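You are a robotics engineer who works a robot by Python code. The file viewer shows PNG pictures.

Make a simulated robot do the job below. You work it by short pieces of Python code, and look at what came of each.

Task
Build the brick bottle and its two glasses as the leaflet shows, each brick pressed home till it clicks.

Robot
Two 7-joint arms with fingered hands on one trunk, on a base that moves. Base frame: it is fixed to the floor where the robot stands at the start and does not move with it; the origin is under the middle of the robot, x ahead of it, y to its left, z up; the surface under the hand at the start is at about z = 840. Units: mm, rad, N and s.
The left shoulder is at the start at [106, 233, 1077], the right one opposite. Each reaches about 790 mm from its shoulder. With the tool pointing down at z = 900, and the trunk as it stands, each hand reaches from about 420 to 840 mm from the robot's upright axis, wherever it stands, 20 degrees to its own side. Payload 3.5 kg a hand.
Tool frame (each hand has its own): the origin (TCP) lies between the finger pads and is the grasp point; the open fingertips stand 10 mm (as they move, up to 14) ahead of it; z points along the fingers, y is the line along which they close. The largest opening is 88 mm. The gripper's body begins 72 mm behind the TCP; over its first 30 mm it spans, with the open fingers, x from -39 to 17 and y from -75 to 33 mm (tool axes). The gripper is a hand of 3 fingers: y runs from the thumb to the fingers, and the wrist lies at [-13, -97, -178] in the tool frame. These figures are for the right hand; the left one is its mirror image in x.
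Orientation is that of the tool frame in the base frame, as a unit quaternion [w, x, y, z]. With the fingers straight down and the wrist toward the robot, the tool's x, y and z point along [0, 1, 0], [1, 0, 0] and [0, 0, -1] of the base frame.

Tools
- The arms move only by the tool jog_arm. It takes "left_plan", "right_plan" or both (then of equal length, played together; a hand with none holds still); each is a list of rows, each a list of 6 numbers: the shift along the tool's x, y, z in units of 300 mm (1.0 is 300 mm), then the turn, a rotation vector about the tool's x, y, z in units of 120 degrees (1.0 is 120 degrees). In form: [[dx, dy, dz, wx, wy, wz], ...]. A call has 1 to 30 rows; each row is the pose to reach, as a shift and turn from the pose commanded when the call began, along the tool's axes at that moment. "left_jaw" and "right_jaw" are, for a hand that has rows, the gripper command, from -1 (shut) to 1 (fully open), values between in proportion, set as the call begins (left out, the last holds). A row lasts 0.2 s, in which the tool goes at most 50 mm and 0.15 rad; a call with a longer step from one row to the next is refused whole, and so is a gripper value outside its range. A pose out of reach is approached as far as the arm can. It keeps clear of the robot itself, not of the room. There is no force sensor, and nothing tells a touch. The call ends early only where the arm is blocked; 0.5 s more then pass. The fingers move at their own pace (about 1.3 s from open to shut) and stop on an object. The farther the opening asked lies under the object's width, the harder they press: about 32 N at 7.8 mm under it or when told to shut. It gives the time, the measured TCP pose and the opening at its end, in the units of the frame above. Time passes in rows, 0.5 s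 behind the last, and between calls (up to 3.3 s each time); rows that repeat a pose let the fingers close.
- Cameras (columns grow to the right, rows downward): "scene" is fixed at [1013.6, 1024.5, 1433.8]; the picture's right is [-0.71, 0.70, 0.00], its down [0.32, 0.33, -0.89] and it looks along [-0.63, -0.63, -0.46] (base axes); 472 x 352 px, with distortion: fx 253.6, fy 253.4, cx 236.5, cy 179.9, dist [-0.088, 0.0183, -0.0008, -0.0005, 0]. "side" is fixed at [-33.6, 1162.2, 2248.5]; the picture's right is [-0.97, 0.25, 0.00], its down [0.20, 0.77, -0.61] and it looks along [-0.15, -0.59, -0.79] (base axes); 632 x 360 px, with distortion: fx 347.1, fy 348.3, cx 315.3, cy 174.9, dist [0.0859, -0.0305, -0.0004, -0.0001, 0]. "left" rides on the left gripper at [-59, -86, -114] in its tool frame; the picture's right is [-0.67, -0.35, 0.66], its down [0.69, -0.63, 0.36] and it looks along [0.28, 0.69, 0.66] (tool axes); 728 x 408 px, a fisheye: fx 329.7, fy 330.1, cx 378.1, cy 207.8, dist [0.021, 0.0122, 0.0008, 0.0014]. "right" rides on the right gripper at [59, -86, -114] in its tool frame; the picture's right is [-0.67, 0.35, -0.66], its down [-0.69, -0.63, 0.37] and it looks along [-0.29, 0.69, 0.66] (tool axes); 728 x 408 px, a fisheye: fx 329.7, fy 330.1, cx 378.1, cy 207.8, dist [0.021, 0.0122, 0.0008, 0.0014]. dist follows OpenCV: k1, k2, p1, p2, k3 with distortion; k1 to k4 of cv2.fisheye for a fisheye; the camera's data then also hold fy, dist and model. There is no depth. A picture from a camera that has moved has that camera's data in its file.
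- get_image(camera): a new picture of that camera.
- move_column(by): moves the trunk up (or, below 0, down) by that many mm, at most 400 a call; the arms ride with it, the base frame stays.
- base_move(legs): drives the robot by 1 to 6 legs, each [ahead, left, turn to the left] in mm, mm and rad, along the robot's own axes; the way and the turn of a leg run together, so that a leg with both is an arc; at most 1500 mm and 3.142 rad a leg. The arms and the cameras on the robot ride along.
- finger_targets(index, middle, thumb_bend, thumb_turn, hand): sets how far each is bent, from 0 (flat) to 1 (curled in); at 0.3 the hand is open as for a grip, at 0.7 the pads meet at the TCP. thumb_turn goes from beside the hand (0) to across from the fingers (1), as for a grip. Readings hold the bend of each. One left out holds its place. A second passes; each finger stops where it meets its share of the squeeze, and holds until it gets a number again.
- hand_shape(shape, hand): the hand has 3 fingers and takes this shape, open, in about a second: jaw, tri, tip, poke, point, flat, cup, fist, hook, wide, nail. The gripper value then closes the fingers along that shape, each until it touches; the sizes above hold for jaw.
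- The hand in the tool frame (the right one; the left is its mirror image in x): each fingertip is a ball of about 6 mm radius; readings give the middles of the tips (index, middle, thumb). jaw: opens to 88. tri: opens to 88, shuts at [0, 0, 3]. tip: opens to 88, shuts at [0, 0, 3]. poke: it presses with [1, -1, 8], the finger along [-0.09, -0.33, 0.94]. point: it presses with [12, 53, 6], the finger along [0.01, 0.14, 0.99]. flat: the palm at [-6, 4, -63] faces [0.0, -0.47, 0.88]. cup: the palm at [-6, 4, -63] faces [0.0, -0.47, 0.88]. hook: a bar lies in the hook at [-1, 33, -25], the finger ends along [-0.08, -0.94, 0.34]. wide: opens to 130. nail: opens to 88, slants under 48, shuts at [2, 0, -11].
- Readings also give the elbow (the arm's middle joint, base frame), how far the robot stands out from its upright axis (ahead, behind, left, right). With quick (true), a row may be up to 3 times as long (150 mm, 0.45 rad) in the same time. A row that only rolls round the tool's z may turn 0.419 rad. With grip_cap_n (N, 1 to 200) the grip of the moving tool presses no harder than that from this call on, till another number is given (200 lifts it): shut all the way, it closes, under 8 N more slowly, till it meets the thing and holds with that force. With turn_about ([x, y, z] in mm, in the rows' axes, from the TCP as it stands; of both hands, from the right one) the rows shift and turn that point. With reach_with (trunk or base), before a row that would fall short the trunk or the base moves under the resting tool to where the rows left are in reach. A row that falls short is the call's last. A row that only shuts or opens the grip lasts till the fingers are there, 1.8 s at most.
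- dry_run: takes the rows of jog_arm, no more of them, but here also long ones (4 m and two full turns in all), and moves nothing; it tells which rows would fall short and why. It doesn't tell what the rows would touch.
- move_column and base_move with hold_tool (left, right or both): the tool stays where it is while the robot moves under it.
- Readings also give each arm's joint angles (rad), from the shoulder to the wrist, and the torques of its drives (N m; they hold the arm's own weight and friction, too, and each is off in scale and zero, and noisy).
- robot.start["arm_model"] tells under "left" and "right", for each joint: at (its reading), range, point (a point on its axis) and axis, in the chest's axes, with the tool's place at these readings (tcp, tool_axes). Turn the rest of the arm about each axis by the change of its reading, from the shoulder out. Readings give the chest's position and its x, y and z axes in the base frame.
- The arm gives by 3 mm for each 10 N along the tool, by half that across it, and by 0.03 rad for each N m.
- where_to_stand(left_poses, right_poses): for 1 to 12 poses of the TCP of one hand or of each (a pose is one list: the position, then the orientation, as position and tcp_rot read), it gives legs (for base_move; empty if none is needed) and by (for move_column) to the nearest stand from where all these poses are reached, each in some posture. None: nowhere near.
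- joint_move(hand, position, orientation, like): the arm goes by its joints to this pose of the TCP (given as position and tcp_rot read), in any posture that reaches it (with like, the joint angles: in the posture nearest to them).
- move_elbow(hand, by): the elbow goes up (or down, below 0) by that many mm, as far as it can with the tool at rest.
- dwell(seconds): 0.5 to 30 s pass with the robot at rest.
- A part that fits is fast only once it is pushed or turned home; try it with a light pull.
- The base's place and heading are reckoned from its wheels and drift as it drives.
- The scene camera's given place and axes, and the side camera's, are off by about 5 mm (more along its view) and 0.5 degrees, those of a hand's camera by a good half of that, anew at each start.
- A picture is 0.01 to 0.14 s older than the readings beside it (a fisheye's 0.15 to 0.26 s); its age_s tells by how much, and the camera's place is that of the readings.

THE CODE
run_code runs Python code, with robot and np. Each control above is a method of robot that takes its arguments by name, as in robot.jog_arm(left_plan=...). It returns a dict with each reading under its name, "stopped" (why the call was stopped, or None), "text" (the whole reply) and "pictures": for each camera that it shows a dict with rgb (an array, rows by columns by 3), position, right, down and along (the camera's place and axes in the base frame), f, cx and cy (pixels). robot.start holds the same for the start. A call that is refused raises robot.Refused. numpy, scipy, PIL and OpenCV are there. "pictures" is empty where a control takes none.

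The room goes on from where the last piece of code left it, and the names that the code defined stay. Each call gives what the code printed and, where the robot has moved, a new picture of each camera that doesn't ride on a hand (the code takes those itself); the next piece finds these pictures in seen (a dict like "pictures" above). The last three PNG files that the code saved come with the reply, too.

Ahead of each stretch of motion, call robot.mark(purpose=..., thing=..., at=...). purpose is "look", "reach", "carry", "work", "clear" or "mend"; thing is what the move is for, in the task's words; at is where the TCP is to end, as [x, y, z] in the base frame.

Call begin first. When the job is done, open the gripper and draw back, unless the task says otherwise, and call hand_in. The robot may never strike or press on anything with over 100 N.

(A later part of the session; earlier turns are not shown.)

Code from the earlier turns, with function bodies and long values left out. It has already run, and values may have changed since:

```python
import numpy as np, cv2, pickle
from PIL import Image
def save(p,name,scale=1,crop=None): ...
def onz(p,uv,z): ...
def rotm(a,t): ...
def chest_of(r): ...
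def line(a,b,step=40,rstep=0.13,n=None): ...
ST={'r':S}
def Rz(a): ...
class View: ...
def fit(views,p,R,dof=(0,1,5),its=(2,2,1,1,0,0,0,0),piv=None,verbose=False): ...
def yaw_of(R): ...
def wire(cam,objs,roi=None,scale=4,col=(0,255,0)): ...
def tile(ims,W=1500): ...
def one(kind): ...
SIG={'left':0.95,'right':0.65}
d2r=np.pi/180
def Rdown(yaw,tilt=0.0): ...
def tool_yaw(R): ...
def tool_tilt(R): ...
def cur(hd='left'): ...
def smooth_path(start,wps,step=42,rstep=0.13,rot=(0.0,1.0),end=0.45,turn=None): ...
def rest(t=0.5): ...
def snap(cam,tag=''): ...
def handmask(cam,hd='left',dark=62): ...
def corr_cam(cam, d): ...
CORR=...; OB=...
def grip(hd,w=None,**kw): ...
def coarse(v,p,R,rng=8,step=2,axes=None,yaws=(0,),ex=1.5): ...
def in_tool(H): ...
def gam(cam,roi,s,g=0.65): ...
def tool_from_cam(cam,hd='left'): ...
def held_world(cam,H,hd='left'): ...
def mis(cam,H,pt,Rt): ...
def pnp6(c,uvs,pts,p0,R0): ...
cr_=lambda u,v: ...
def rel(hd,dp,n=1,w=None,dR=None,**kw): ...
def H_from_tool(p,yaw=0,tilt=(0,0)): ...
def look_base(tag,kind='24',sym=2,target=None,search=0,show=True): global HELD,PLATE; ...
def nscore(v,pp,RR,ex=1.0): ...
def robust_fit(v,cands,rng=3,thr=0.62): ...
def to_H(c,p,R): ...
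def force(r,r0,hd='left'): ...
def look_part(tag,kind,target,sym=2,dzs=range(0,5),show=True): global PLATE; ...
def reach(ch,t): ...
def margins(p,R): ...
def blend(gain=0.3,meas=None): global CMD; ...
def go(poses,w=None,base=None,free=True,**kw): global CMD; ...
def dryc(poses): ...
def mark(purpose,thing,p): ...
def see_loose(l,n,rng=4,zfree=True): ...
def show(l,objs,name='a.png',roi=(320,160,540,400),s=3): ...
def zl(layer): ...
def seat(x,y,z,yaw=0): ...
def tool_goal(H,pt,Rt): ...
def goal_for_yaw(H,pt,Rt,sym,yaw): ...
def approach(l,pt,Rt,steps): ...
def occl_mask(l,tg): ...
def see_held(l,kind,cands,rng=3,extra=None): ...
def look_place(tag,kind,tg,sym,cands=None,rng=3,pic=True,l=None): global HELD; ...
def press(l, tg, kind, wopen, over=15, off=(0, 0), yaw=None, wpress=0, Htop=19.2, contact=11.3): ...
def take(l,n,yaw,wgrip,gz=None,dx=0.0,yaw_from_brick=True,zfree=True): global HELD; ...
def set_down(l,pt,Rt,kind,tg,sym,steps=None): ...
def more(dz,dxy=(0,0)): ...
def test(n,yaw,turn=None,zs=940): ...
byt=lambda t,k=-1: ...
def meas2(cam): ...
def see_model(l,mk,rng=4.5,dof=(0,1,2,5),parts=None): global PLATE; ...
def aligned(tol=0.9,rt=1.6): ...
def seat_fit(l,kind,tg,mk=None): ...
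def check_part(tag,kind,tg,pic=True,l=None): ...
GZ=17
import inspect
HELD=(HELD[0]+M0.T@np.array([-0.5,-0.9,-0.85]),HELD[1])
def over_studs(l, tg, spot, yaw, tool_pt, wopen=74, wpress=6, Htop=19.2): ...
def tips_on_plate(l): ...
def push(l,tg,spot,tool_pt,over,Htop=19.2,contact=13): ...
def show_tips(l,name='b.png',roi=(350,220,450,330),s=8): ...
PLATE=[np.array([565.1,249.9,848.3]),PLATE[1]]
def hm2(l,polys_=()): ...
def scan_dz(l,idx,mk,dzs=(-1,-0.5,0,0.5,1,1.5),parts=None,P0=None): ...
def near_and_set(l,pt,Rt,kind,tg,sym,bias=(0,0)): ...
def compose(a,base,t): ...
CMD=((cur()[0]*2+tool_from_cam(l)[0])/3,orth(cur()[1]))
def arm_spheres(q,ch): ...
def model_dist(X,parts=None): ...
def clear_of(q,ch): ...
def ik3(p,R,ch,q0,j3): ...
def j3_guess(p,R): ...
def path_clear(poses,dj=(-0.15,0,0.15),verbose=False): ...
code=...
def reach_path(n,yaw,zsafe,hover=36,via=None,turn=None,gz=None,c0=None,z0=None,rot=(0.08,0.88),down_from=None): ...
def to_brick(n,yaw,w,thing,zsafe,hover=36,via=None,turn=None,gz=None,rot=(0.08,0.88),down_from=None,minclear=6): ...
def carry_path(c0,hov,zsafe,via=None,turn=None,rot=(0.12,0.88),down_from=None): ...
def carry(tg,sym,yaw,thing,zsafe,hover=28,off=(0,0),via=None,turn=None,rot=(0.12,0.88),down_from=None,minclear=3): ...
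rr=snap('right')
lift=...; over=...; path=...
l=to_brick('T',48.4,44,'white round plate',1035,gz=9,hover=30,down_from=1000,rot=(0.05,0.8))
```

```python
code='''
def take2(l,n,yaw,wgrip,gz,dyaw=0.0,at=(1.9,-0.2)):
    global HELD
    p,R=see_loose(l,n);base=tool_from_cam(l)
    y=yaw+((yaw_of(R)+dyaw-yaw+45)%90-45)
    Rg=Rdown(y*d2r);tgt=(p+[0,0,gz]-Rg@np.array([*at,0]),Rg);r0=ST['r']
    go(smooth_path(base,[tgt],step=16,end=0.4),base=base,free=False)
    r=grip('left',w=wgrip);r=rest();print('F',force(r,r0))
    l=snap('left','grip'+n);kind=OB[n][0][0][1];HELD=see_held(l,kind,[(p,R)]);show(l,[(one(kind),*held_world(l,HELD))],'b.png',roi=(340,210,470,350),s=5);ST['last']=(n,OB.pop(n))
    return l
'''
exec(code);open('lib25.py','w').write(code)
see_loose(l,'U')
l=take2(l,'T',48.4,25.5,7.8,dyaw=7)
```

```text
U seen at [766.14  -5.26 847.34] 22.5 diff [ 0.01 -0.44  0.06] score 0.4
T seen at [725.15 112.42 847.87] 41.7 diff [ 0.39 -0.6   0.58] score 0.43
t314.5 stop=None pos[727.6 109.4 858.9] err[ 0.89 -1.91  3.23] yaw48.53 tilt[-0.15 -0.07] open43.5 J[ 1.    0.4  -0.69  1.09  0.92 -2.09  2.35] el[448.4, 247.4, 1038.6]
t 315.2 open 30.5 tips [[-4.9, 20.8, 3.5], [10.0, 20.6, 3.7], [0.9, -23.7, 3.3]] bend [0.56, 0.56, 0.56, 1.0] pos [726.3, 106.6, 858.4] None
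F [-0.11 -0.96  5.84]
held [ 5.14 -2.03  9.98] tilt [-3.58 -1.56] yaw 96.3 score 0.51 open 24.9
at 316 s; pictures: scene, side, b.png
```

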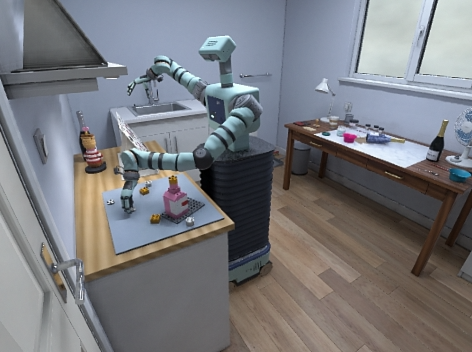

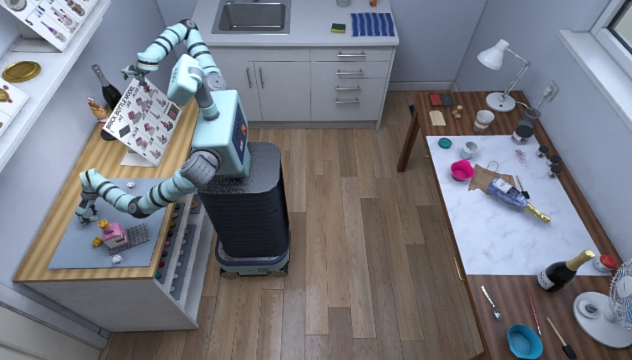

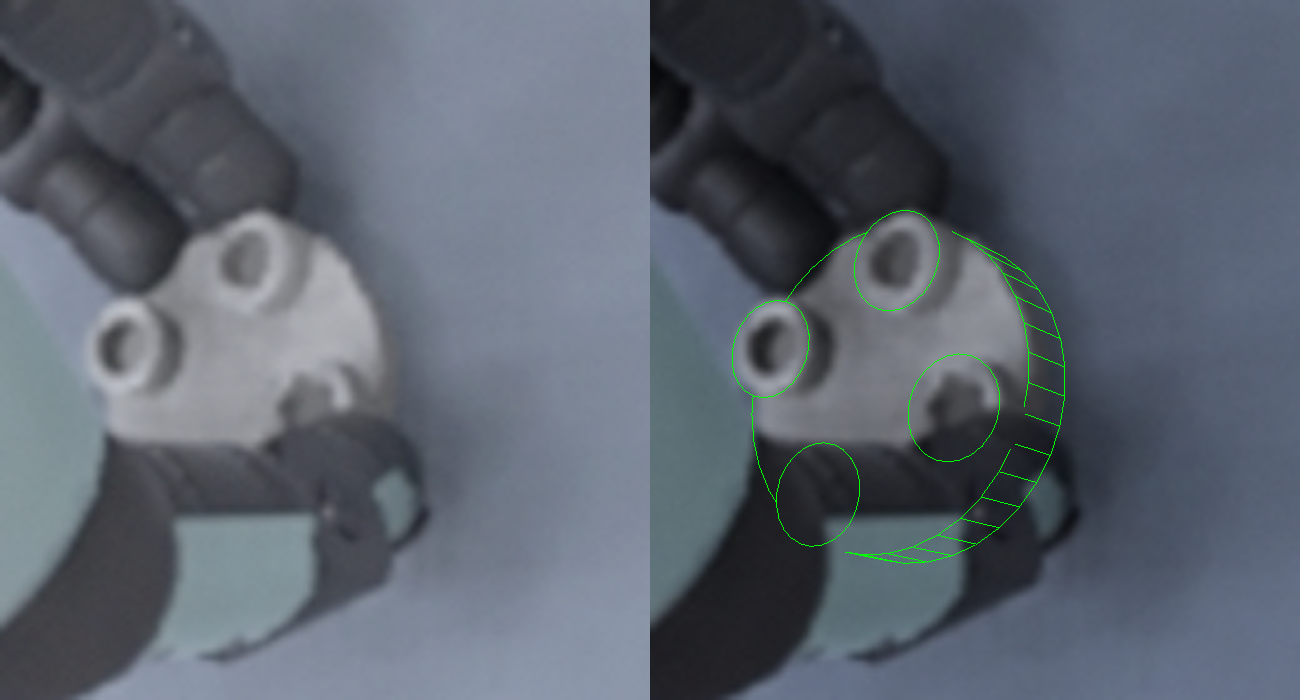

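```python
print(ST['r']['left_fingertips'])
mark('carry','white round plate',seat(48,32,zl(0)+12)[0])
go([(CMD[0]+[0,0,z],CMD[1]) for z in (5,12,20)]);rest()
l=snap('left','liftT');HELD=see_held(l,'rp',[held_world(l,HELD)]);show(l,[(one('rp'),*held_world(l,HELD))],'b.png',roi=(340,210,470,350),s=5);print(ST['r']['left_fingertips'])
```

```text
[[-4.7, 13.6, 2.8], [9.0, 18.7, 3.0], [-0.3, -16.6, 1.8]]
t316.7 stop=None pos[727.4 108.6 875.5] err[ 1.18 -0.74  0.5 ] yaw48.53 tilt[-0.11  0.04] open25.3 J[ 1.02  0.42 -0.68  1.14  0.97 -2.17  2.39] el[452.6, 252.7, 1045.3]
held [ 9.66 -1.95 13.38] tilt [-13.34  -4.47] yaw 101.6 score 1.37 open 25.4
[[-5.1, 18.7, 3.3], [9.5, 18.5, 3.9], [0.5, -20.3, 2.9]]
at 317 s; pictures: scene, side, b.png
```

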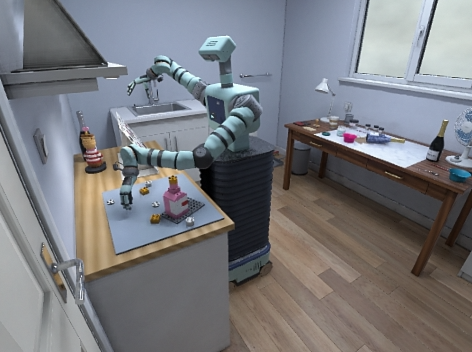

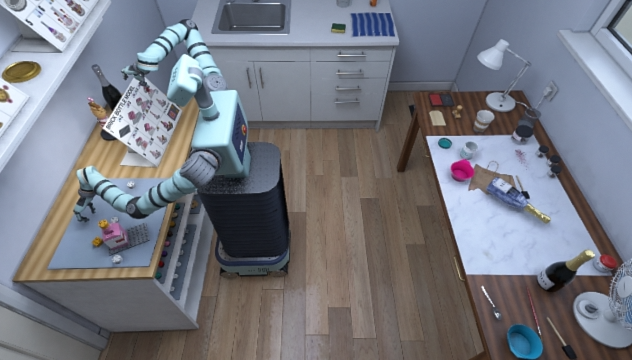

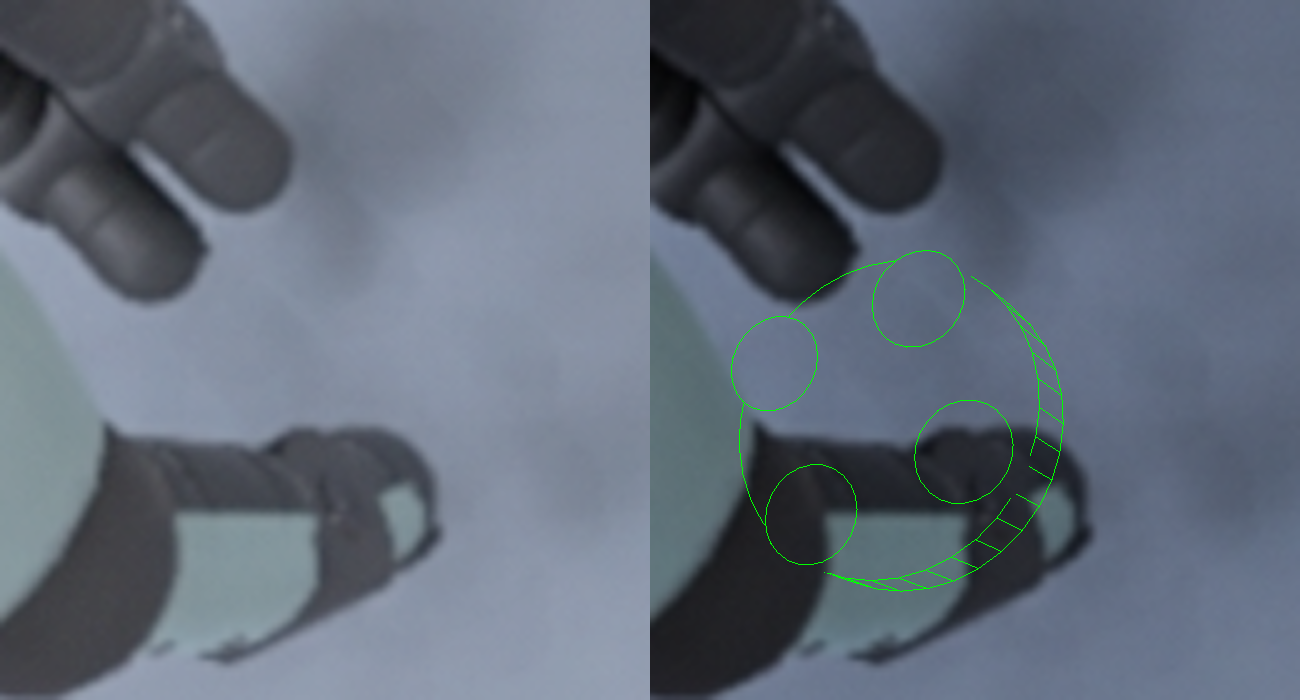

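```python
save(l,'b.png',2);s=snap('side');sc=snap('scene')
save(tile([np.asarray(Image.fromarray(np.asarray(s['rgb']).astype(np.uint8)).crop((20,150,200,300)).resize((900,750),Image.LANCZOS)),np.asarray(Image.fromarray(np.asarray(sc['rgb']).astype(np.uint8)).crop((75,140,235,290)).resize((800,750),Image.LANCZOS))],1800),'a.png')
```

```text
at 317 s; pictures: b.png, a.png
```

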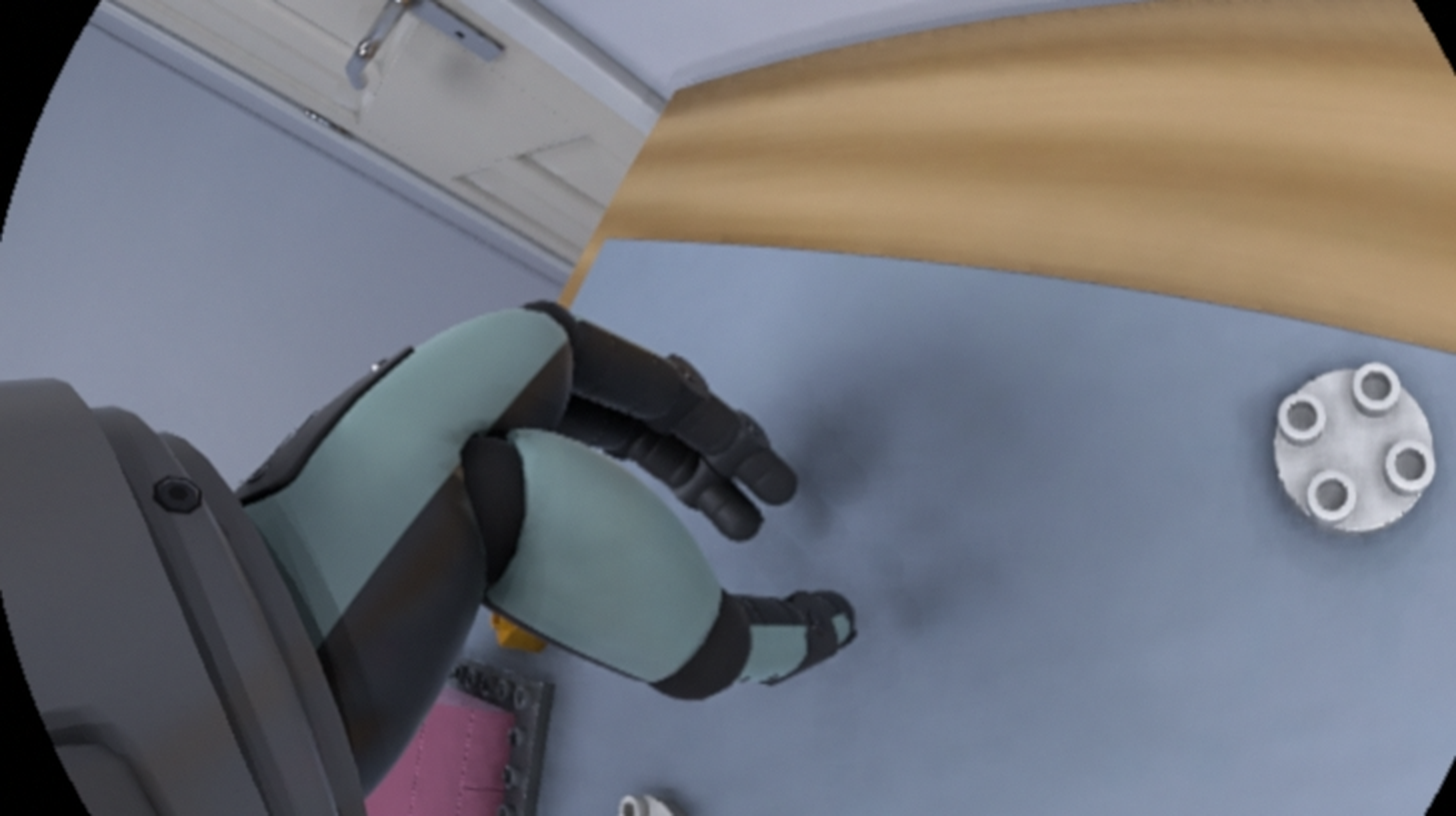

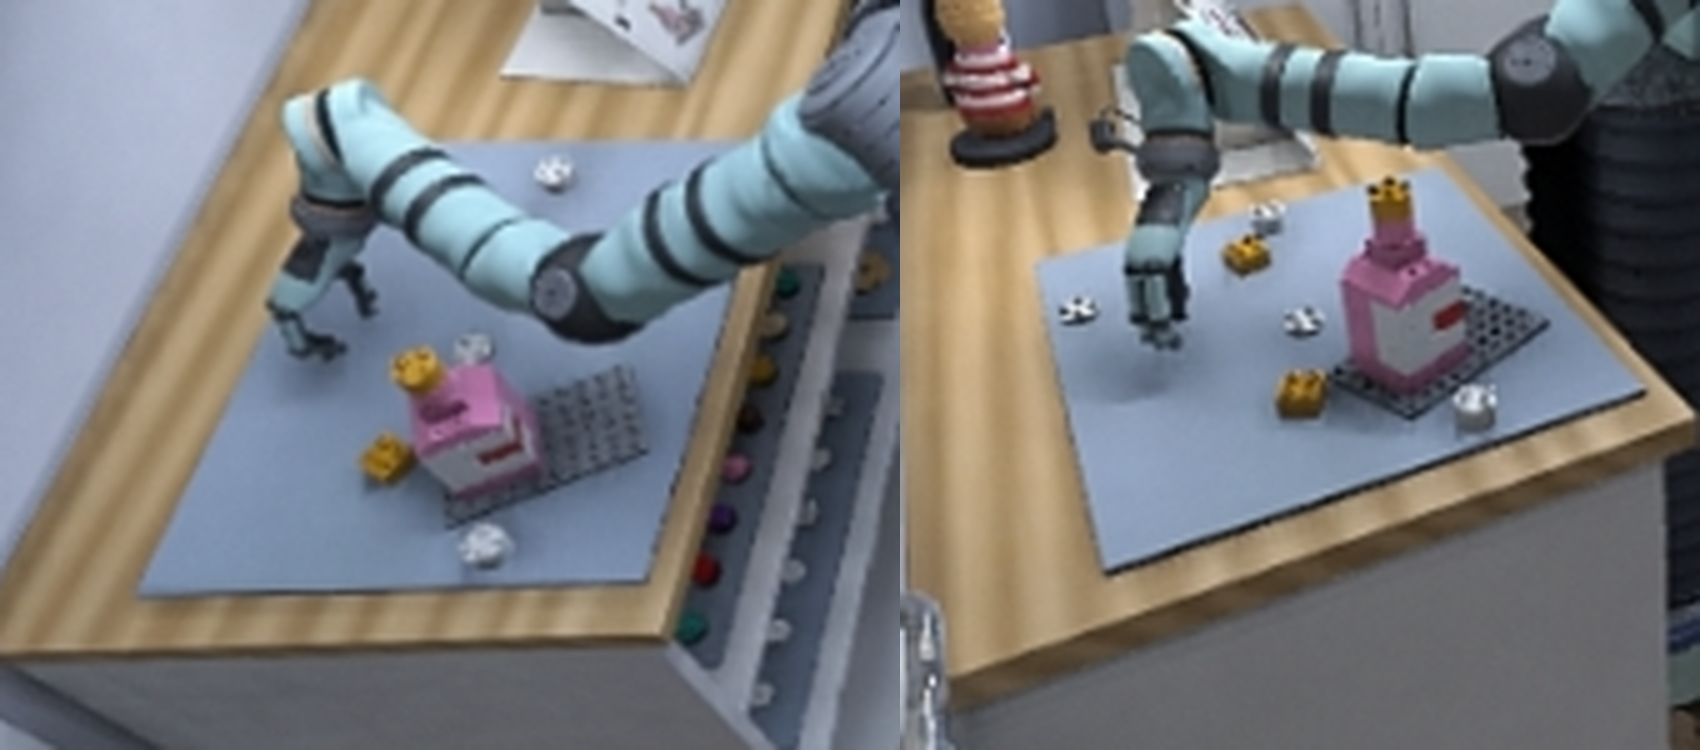

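```python
OB['T']=ST['last'][1]
c=corr_cam(l,CORR['left']);z=847.6
print('side',onz(s,(20+473/5,150+349/5),z+7),'scene',onz(sc,(75+(1303-900)/5,140+321/5),z+7),'stud',onz(c,(631/2-0.5,808/2-0.5),z+10.4))
print('U side/scene check',onz(sc,(75+(1078-900)/5,140+309/5),z+7),OB['U'][1],'N',onz(s,(20+387/5,150+459/5),z+12),onz(sc,(75+(1302-900)/5,140+393/5),z+12),OB['N'][1])
v=View(c,OB['T'][0],handmask(l),SIG['left']);st=onz(c,(631/2-0.5,808/2-0.5),z+10.4);res=[]
for a in range(0,360,10):
    p=st-[11.31*np.cos(a*d2r),11.31*np.sin(a*d2r),10.4];res.append((float(nscore(v,p,Rz((a-45)*d2r),0.5)),a,p))
res.sort(key=lambda t:t[0]);print(res[:4])
p,R,inf=fit([v],res[0][2],Rz((res[0][1]-45)*d2r),(0,1,5),(0,0,0,0));print(p,yaw_of(R))
roi=(295,380,355,408);save(np.vstack([gam(l,roi,14,0.8),wire(c,[(OB['T'][0],p,R)],roi,14)]),'a.png');pT,RT=p,R
```

```text
side [640.81 144.42 854.6 ] scene [625.25 145.09 854.6 ] stud [643.72 152.37 858.  ]
U side/scene check [759.03 -10.57 854.6 ] [766.13  -4.83 847.28] N [696.85 243.91 859.6 ] [680.44 244.86 859.6 ] [688.15 245.82 847.28]
[(0.6215507984161377, 30, array([633.92, 146.72, 847.6 ])), (0.6993972659111023, 20, array([633.09, 148.5 , 847.6 ])), (0.8322283029556274, 10, array([632.58, 150.41, 847.6 ])), (0.8445311188697815, 350, array([632.58, 154.34, 847.6 ]))]
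[633.35 145.74 847.6 ] -7.41732881487647
at 317 s; pictures: a.png
```

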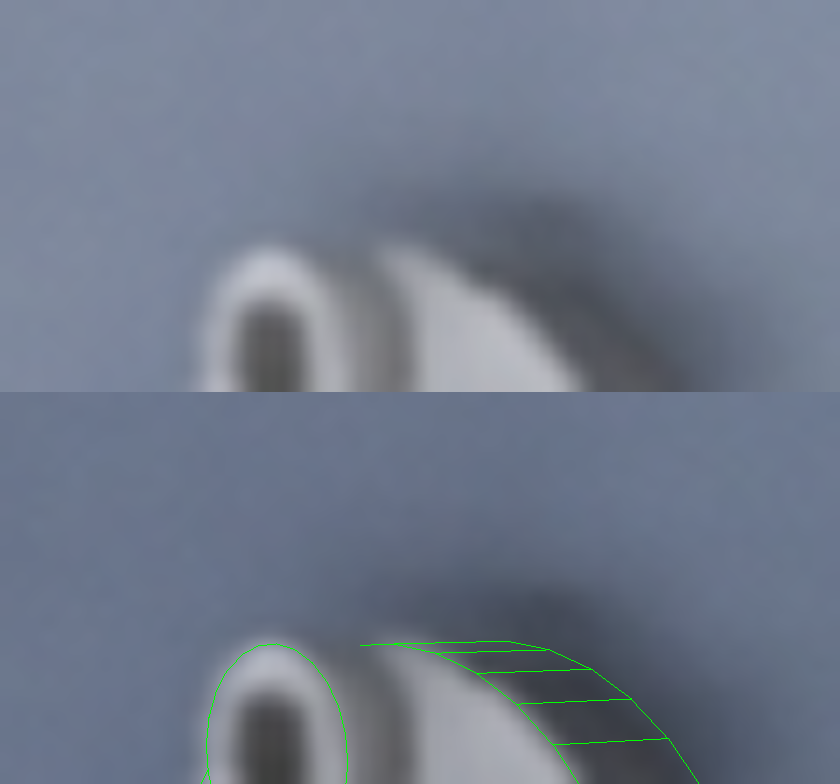

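```python
OB['T']=(OB['T'][0],np.array([633.4,145.7,847.5]),Rz(-7.4*d2r))
over=(OB['T'][1]+[0,0,36],Rdown(30.6*d2r));path=smooth_path(CMD,[CMD[0]+[-20,8,14],over])
print(dryc(path),path_clear(path+[(over[0]-[0,0,28],over[1])],dj=(-0.3,0,0.2),verbose=True))
for gy,ys in ((32,(-32,-39,-45)),(-32,(-108,-115,-122))):
  for y in ys:
    ps=[(seat(48,gy,zl(0)+h)[0],Rdown(y*d2r)) for h in (60,26,12)]
    print(gy,y,[path_clear([p_])[:2] for p_ in ps],dryc([(np.array([560,120,930.]),Rdown(-40*d2r))]+ps))
```

```text
0 [708. 117. 885.] 45 (51.28878695707858, 'forearm') 0.0
1 [677. 128. 887.] 39 (55.117676010031744, 'forearm') 0.0
2 [647. 140. 885.] 33 (56.67448861505342, 'body') 0.0
3 [633. 146. 884.] 31 (48.53440464277756, 'body') 0.0
4 [633. 146. 856.] 31 (46.86353240475883, 'body') 0.0
every row is in reach (30.3, 'forearm', 0, -0.3)
32 -32 [(16.1, 'fingers'), (7.0, 'body'), (4.6, 'body')] every row is in reach
32 -39 [(21.3, 'fingers'), (6.9, 'body'), (4.4, 'body')] every row is in reach
32 -45 [(23.2, 'body'), (6.9, 'body'), (4.4, 'body')] every row is in reach
-32 -108 [(22.1, 'body'), (3.2, 'body'), (0.4, 'body')] every row is in reach
-32 -115 [(18.1, 'palm'), (1.1, 'body'), (-2.0, 'palm')] every row is in reach
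-32 -122 [(13.1, 'palm'), (-2.4, 'body'), (-6.4, 'palm')] every row is in reach
at 317 s; pictures: scene, side
```

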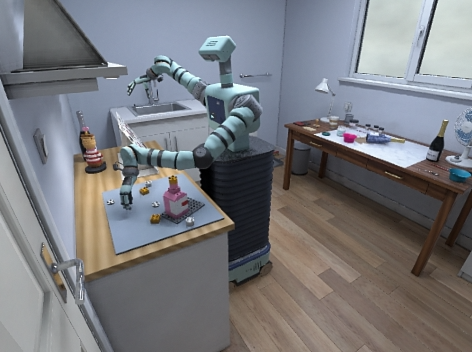

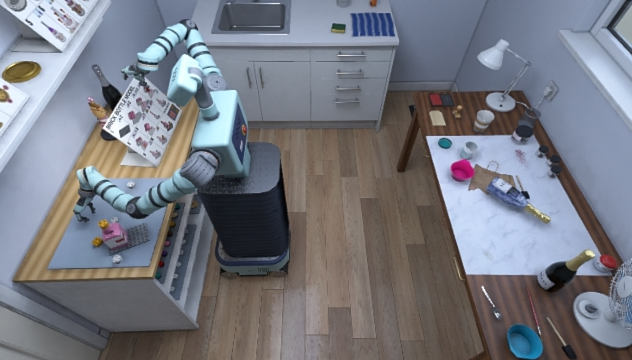

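```python
mark('mend','white round plate',OB['T'][1]+[0,0,9])
go(path,w=44);rest();l=snap('left','overT2')
p,R=see_loose(l,'T');c=corr_cam(l,CORR['left']);save(l,'b.png',2);save(wire(c,[(OB['T'][0],p,R)],scale=8),'a.png')
print(clear_of(ST['r']['left_joint angles'],chest_of(ST['r'])))
```

```text
t318.4 stop=None pos[635.4 146.4 883.6] err[2.  0.7 0.1] yaw30.92 tilt[-0.06 -0.1 ] open42.7 J[ 0.7   0.64 -0.62  1.81  1.09 -2.33  2.33] el[399.2, 350.6, 1003.2]
T seen at [631.84 147.07 846.46] -8.2 diff [-1.56  1.37 -1.04] score 0.5
(47.377881523887964, 'body')
at 319 s; pictures: scene, side, b.png, a.png
```

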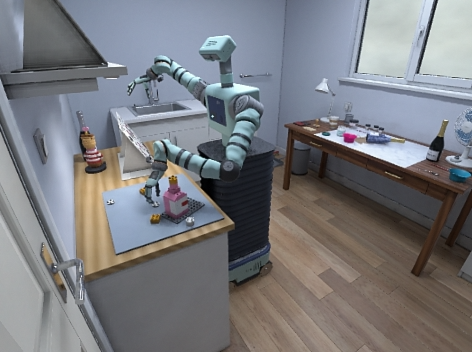

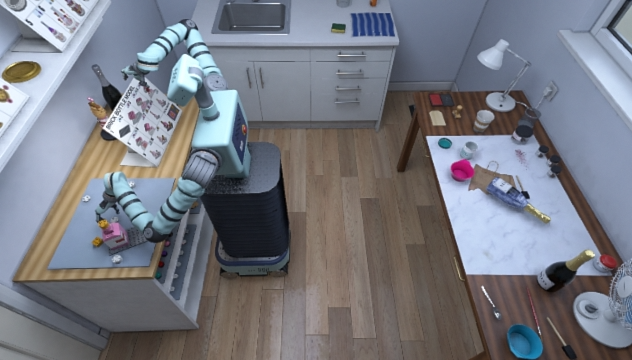

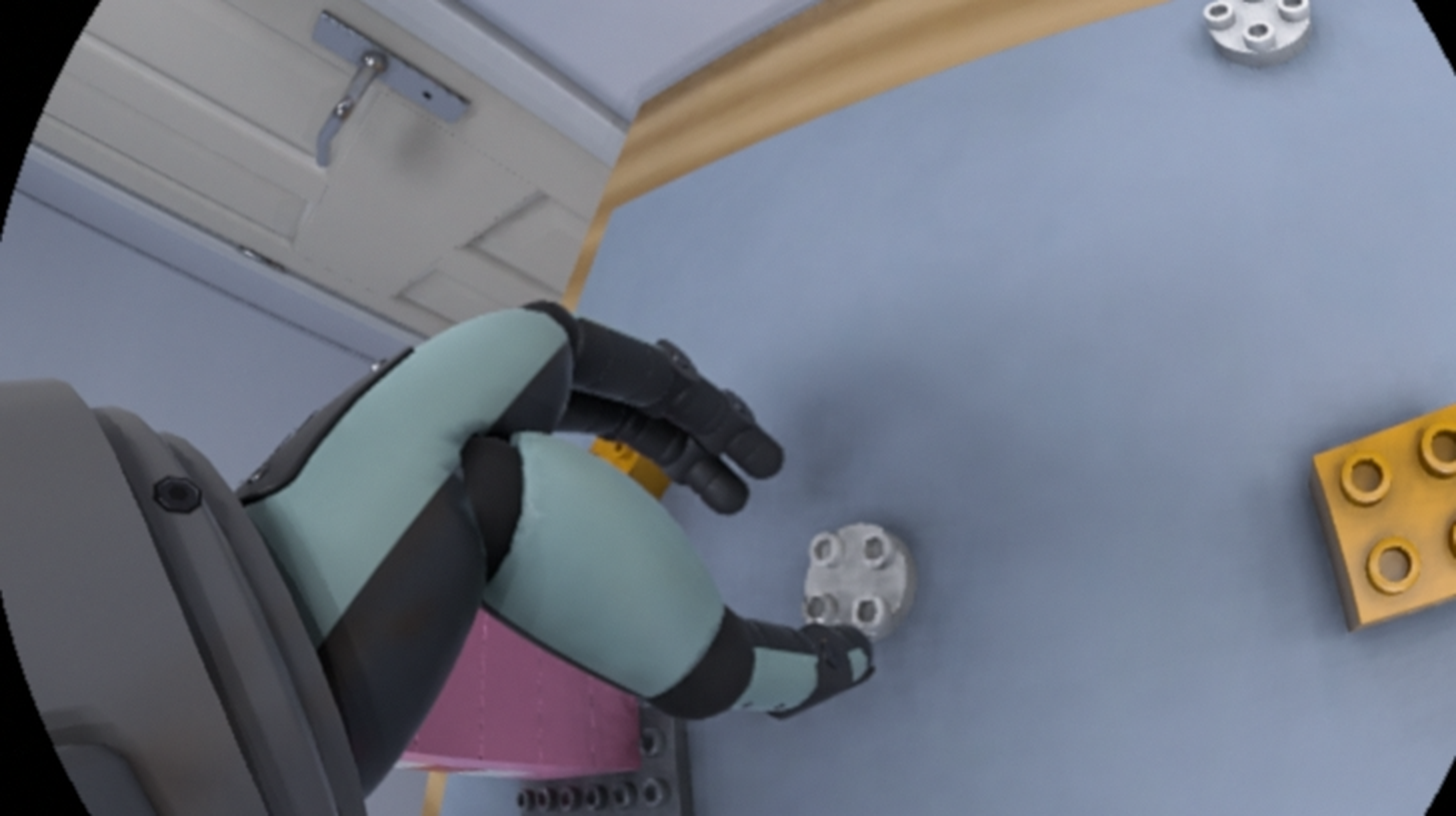

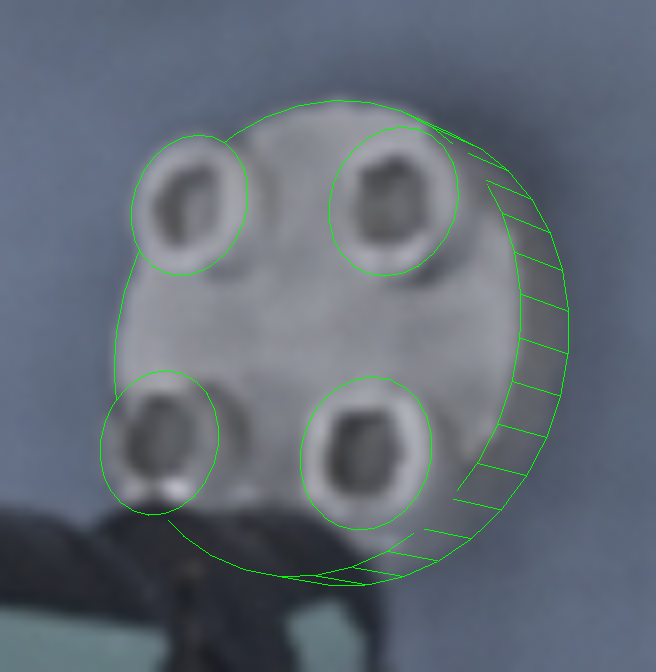

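```python
code='''
def down_to(l,n,yaw,dyaw,at=(-0.3,-0.3),gz=12.0):
    p,R=see_loose(l,n);base=tool_from_cam(l);OB[n]=(OB[n][0],p,R)
    y=yaw+((yaw_of(R)+dyaw-yaw+45)%90-45)
    Rg=Rdown(y*d2r);tgt=(p+[0,0,gz]-Rg@np.array([*at,0]),Rg)
    go(smooth_path(base,[tgt],step=16,end=0.4),base=base,free=False);ST['r0']=rest()
    l=snap('left','down'+n);p,R=see_loose(l,n,rng=2);OB[n]=(OB[n][0],p,R);c=corr_cam(l,CORR['left']);print('in tool',in_tool(to_H(c,p,R)))
    show(l,[(OB[n][0],p,R)],'b.png',roi=(340,210,470,350),s=5);return l,y
'''
exec(code);open('lib26.py','w').write(code)
l,y=down_to(l,'T',30,38)
```

```text
T seen at [631.84 147.07 846.46] -8.2 diff [-1.56  1.37 -1.04] score 0.5
t320.8 stop=None pos[631.2 145.2 858.7] err[-0.75 -2.28  0.24] yaw29.49 tilt[0.13 0.45] open42.7 J[ 0.68  0.64 -0.67  1.78  1.   -2.22  2.28] el[394.8, 353.2, 997.7]
T seen at [633.18 146.65 846.8 ] -8.4 diff [ 1.35 -0.42  0.34] score 0.5
in tool (array([ 0.47, -0.02, 12.55]), array([0.4 , 0.42]), 127.90527776787603)
at 321 s; pictures: scene, side, b.png
```

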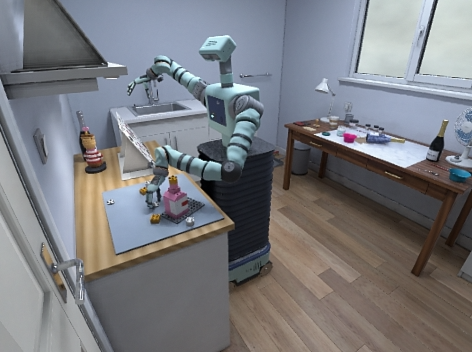

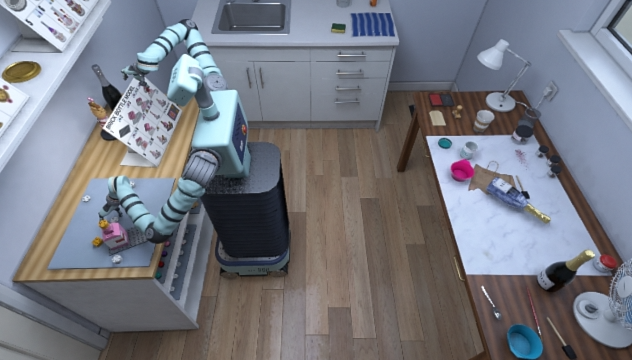

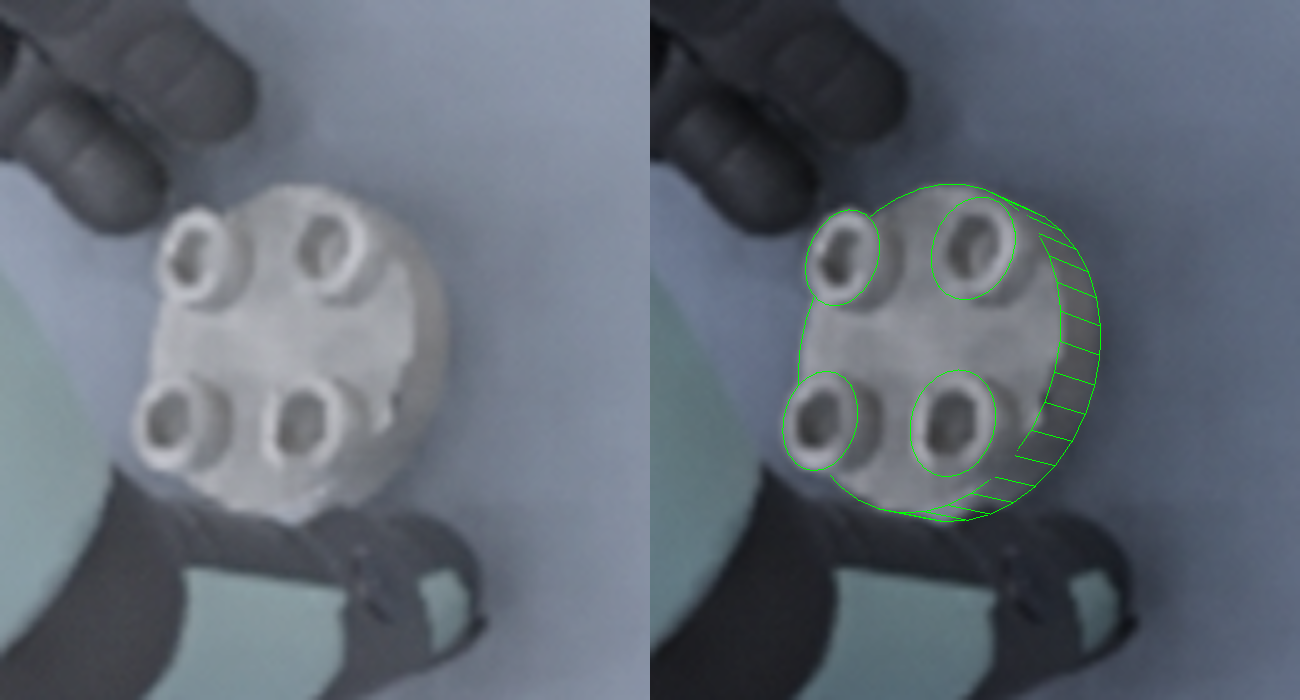

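```python
code='''
def pinch(l,n,w=24,cap=6,at=(-0.4,-0.3),gz=9.0):
    global HELD
    p,R=OB[n][1:];base=tool_from_cam(l);Rg=Rdown(tool_yaw(base[1])*d2r);tgt=(p+[0,0,gz]-Rg@np.array([*at,0]),Rg)
    go([(0.5*(base[0]+tgt[0])+[0,0,0.5],Rg),tgt],w=35,base=base,free=False)
    grip('left',w=w,grip_cap_n=cap);r=rest(1.0);print('F',force(r,ST['r0']),r['left_fingertips'])
    l=snap('left','grip'+n);kind=OB[n][0][0][1];HELD=see_held(l,kind,[(p,R)]);show(l,[(one(kind),*held_world(l,HELD))],'b.png',roi=(340,210,470,350),s=5);ST['last']=(n,OB.pop(n))
    return l
'''
exec(code);open('lib27.py','w').write(code)
l=pinch(l,'T')
```

```text
t322.1 stop=None pos[632.4 145.2 856.1] err[-0.85 -1.95  0.3 ] yaw29.49 tilt[ 0.14 -0.21] open26.4 J[ 0.67  0.65 -0.67  1.78  0.99 -2.19  2.27] el[391.6, 356.0, 997.6]
t 323.1 open 23.3 tips [[-5.5, 19.6, 2.3], [9.1, 18.3, 3.2], [0.3, -15.6, 2.5]] bend [0.58, 0.59, 0.61, 1.0] pos [634.0, 146.3, 857.5] None
F [1.68 1.24 7.41] [[-4.8, 17.6, 4.0], [9.1, 18.3, 3.2], [-0.3, -19.0, 2.2]]
held [-0.36  3.56 11.22] tilt [-2.38 -6.25] yaw 128.7 score 1.27 open 24.1
at 324 s; pictures: scene, side, b.png
```

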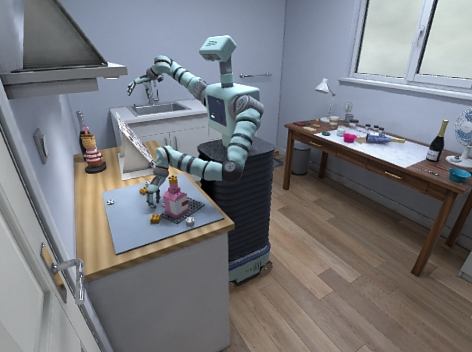

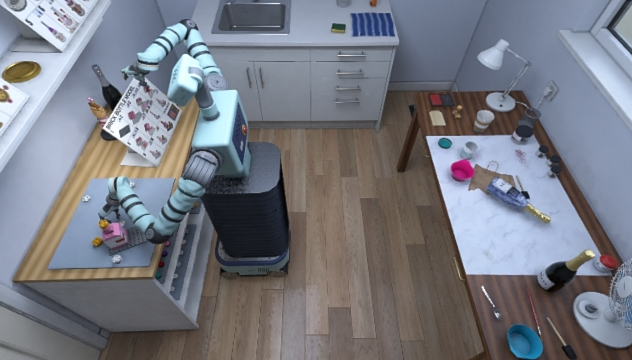

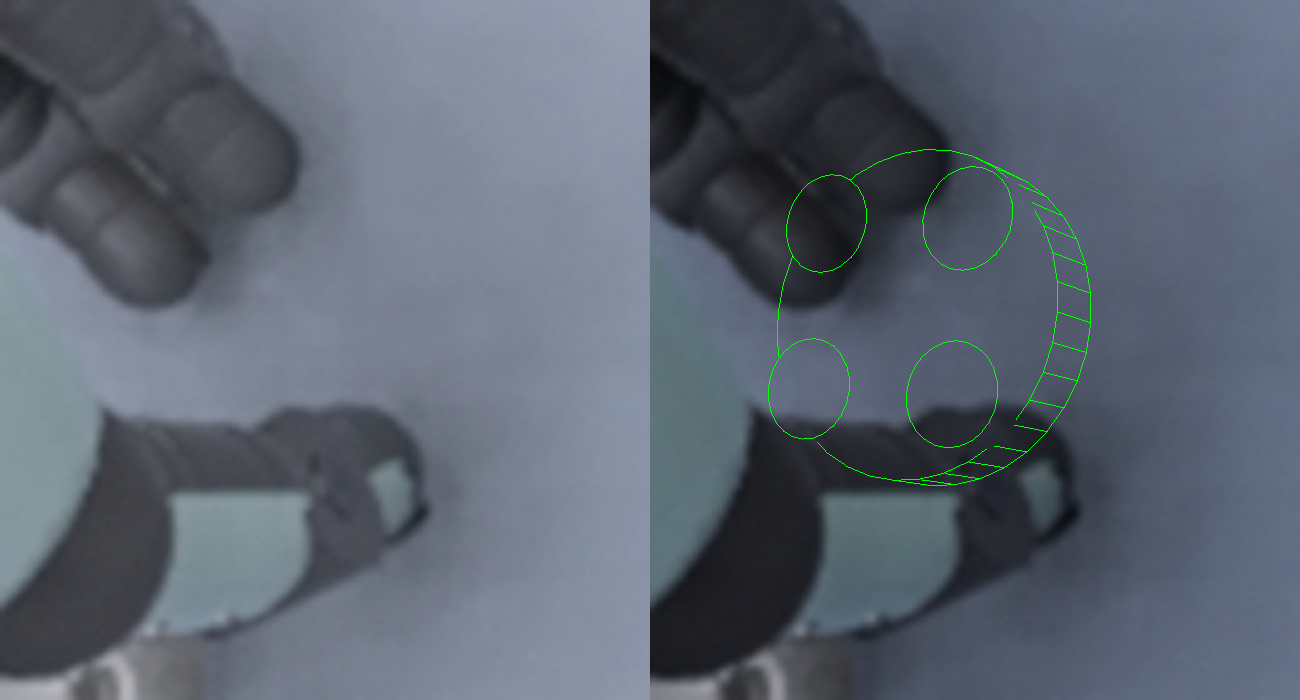

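```python
save(l,'b.png',2);s=snap('side');sc=snap('scene')
save(tile([np.asarray(Image.fromarray(np.asarray(s['rgb']).astype(np.uint8)).crop((20,150,200,300)).resize((900,750),Image.LANCZOS)),np.asarray(Image.fromarray(np.asarray(sc['rgb']).astype(np.uint8)).crop((75,140,235,290)).resize((800,750),Image.LANCZOS))],1800),'a.png')
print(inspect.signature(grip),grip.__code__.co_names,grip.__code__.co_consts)
```

```text
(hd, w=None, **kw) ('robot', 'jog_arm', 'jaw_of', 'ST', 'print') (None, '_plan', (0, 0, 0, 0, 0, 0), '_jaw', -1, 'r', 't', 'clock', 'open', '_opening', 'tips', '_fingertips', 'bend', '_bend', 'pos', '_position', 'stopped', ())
at 324 s; pictures: b.png, a.png
```

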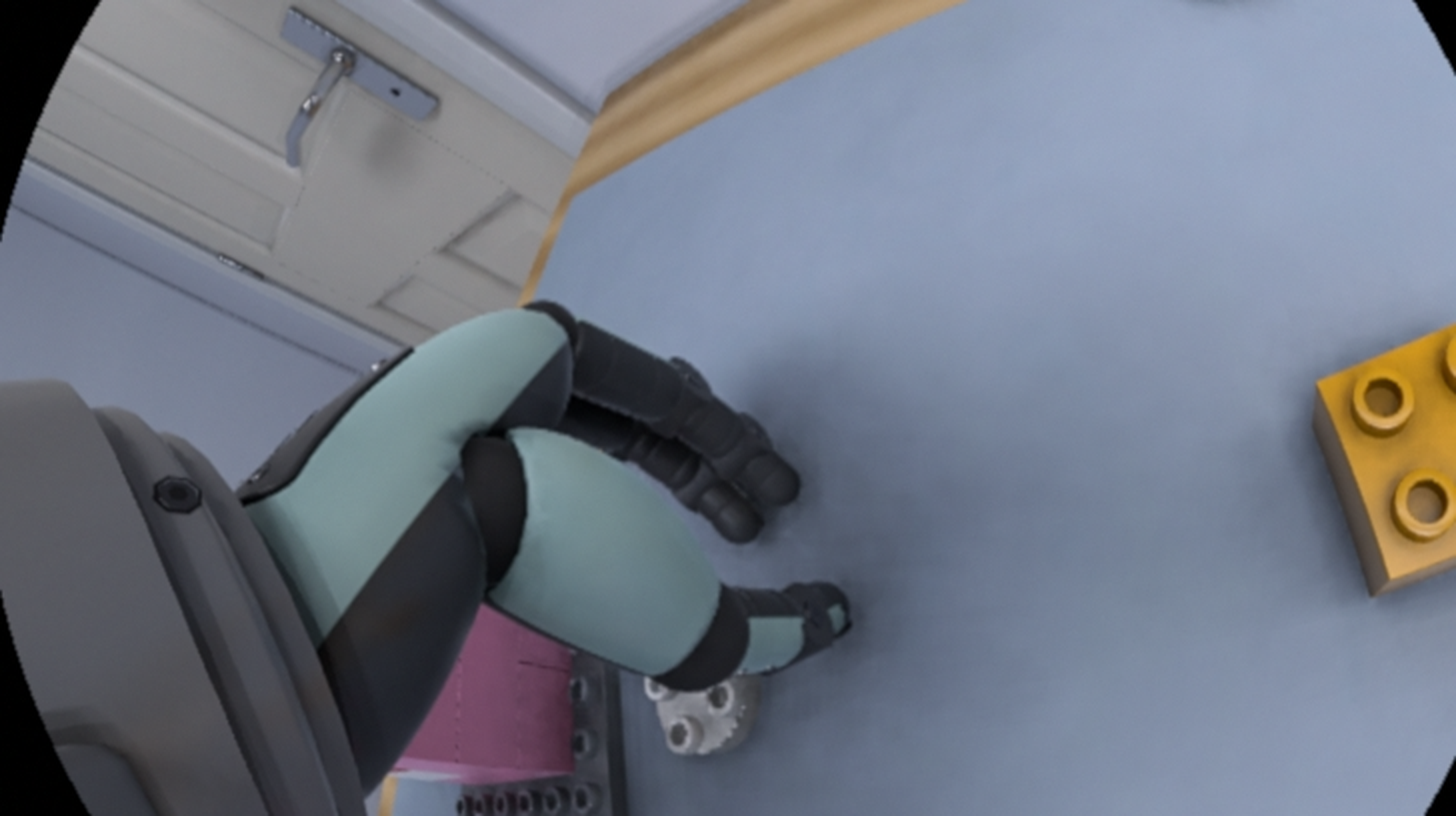

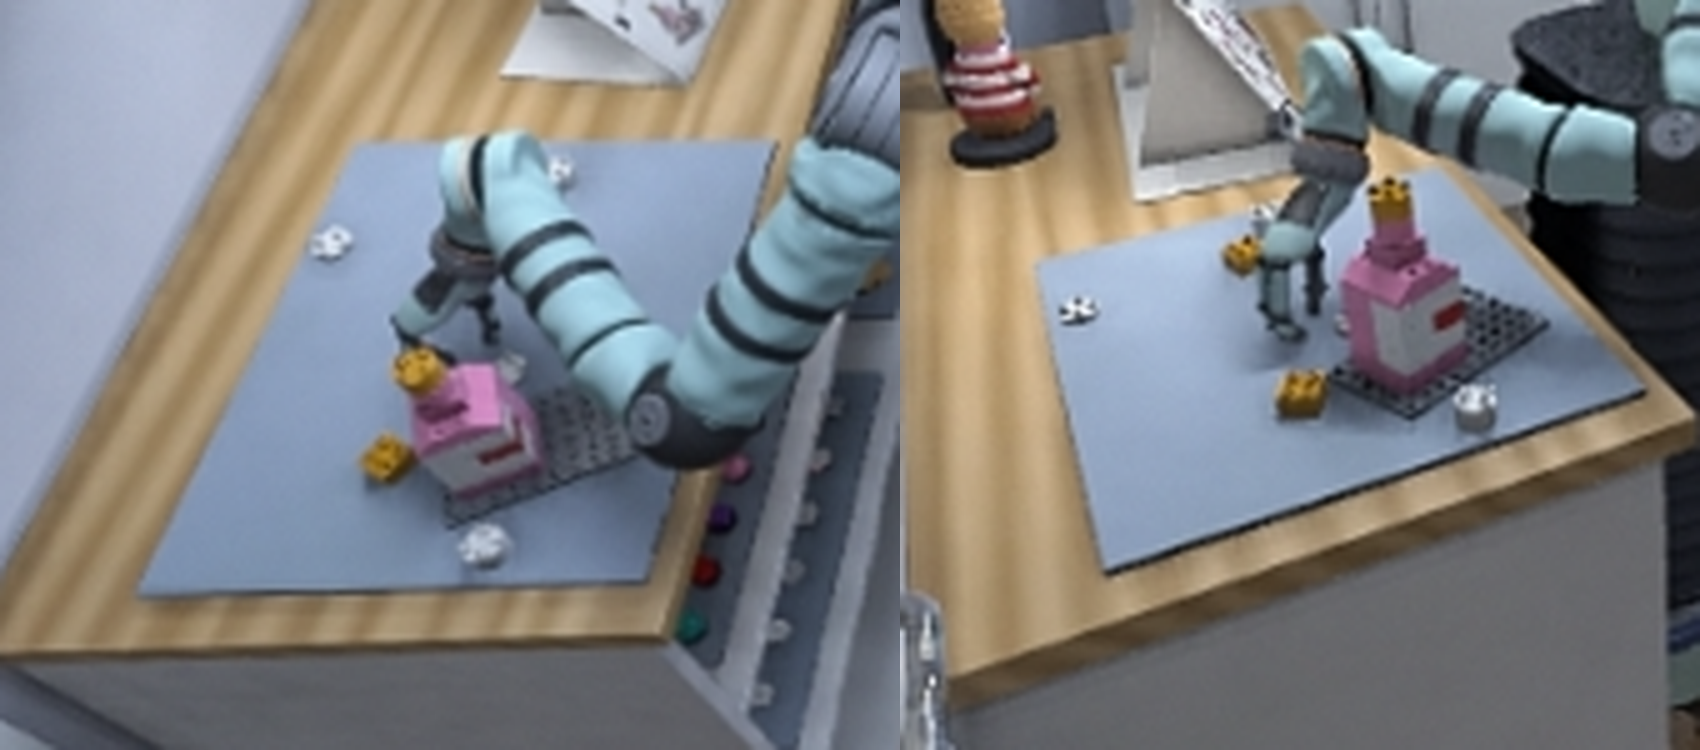

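```python
OB['T']=ST['last'][1];c=corr_cam(l,CORR['left']);z=846.9
p0=onz(c,(700/2,712/2),z+7);p0[2]=z;v=View(c,OB['T'][0],handmask(l),SIG['left']);res=[]
for a in range(0,90,15):
    p,R=coarse(v,p0,Rz(a*d2r),6,3);p,R,inf=fit([v],p,R,(0,1,5),(1,0,0));res.append((float(nscore(v,p,R,0)),p,R))
res.sort(key=lambda t:t[0]);print([(round(a,2),p.round(1),round(yaw_of(R),1)) for a,p,R in res[:3]])
_,p,R=res[0];OB['T']=(OB['T'][0],p,R);print('on plate',(p-PLATE[0])@PLATE[1])
roi=(300,320,400,400);save(np.hstack([gam(l,roi,7,0.8),wire(c,[(OB['T'][0],p,R)],roi,7)]),'a.png')
for y in range(-120,91,15):
    print(y,path_clear([(p+[0,0,40],Rdown(y*d2r)),(p+[0,0,10],Rdown(y*d2r))],dj=(-0.35,0,0.15)))
```

```text
[(0.55, array([603.7, 176.1, 846.9]), 35.8), (0.62, array([603.9, 176.4, 846.9]), 40.0), (0.83, array([603.9, 180. , 846.9]), 58.1)]
on plate [-17.89  85.55  -1.08]
-120 (-46.6, 'forearm', 1, 0.15)
-105 (-41.7, 'forearm', 1, 0.15)
-90 (-50.7, 'wrist', 1, -0.35)
-75 (-50.7, 'wrist', 1, -0.35)
-60 (-41.8, 'wrist', 1, -0.35)
-45 (-25.0, 'wrist', 1, 0.15)
-30 (-13.9, 'body', 1, -0.35)
-15 (-3.3, 'palm', 1, -0.35)
0 (5.7, 'palm', 1, -0.35)
15 (12.3, 'body', 1, -0.35)
30 (10.7, 'body', 1, -0.35)
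45 (9.9, 'fingers', 0, -0.35)
60 (1.2, 'fingers', 1, 0)
75 (-0.4, 'fingers', 1, 0.15)
90 (-10.7, 'fingers', 0, -0.35)
at 324 s; pictures: a.png
```

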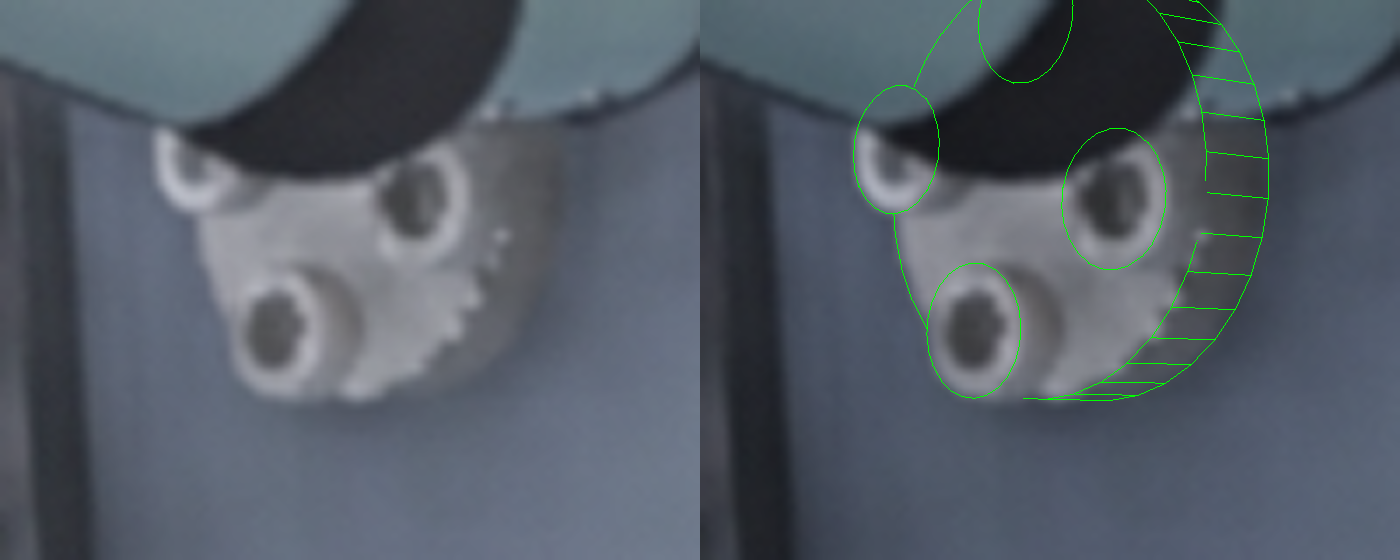

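```python
code='''
def Rlev(y): return Rdown(y*d2r)@rotm([1,0,0],-1.4*d2r)
def down_to(l,n,yaw,dyaw,at=(-1.5,-0.3),gz=12.8,w=None):
    p,R=see_loose(l,n);base=tool_from_cam(l);OB[n]=(OB[n][0],p,R)
    y=yaw+((yaw_of(R)+dyaw-yaw+45)%90-45)
    Rg=Rlev(y);tgt=(p-Rg@np.array([*at,gz]),Rg)
    go(smooth_path(base,[tgt],step=16,end=0.4),w=w,base=base,free=False);ST['r0']=rest()
    l=snap('left','down'+n);p,R=see_loose(l,n,rng=2);OB[n]=(OB[n][0],p,R);c=corr_cam(l,CORR['left']);print('in tool',in_tool(to_H(c,p,R)))
    show(l,[(OB[n][0],p,R)],'b.png',roi=(340,210,470,350),s=5);return l,y
'''
exec(code);open('lib26.py','w').write(code)
p,R=OB['T'][1:];Rg=Rlev(35.8);over=(p-Rg@np.array([-1.5,-0.3,28]),Rg)
c0=CMD;path=smooth_path(c0,[c0[0]+[0,0,26],over],step=18)
print(dryc(path),path_clear(path,dj=(-0.35,0)))
mark('mend','white round plate',p+[0,0,10])
go(path,w=41);rest();l=snap('left','overT3');p,R=see_loose(l,'T');c=corr_cam(l,CORR['left']);save(l,'b.png',2);print(in_tool(to_H(c,p,R)),clear_of(ST['r']['left_joint angles'],chest_of(ST['r'])))
```

```text
every row is in reach (10.6, 'body', 4, 0)
t325.5 stop=None pos[603.3 177.1 875.7] err[0.75 0.04 0.8 ] yaw36.00 tilt[1.29 0.76] open41.5 J[ 0.57  0.66 -0.57  1.95  1.11 -2.48  2.48] el[371.0, 368.1, 981.6]
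T seen at [603.25 177.16 847.82] 35.4 diff [-0.49  1.1   0.92] score 0.39
(array([-1.31, -2.37, 30.46]), array([-0.02,  1.58]), 90.6153584465354) (10.437445114200159, 'body')
at 326 s; pictures: scene, side, b.png
```

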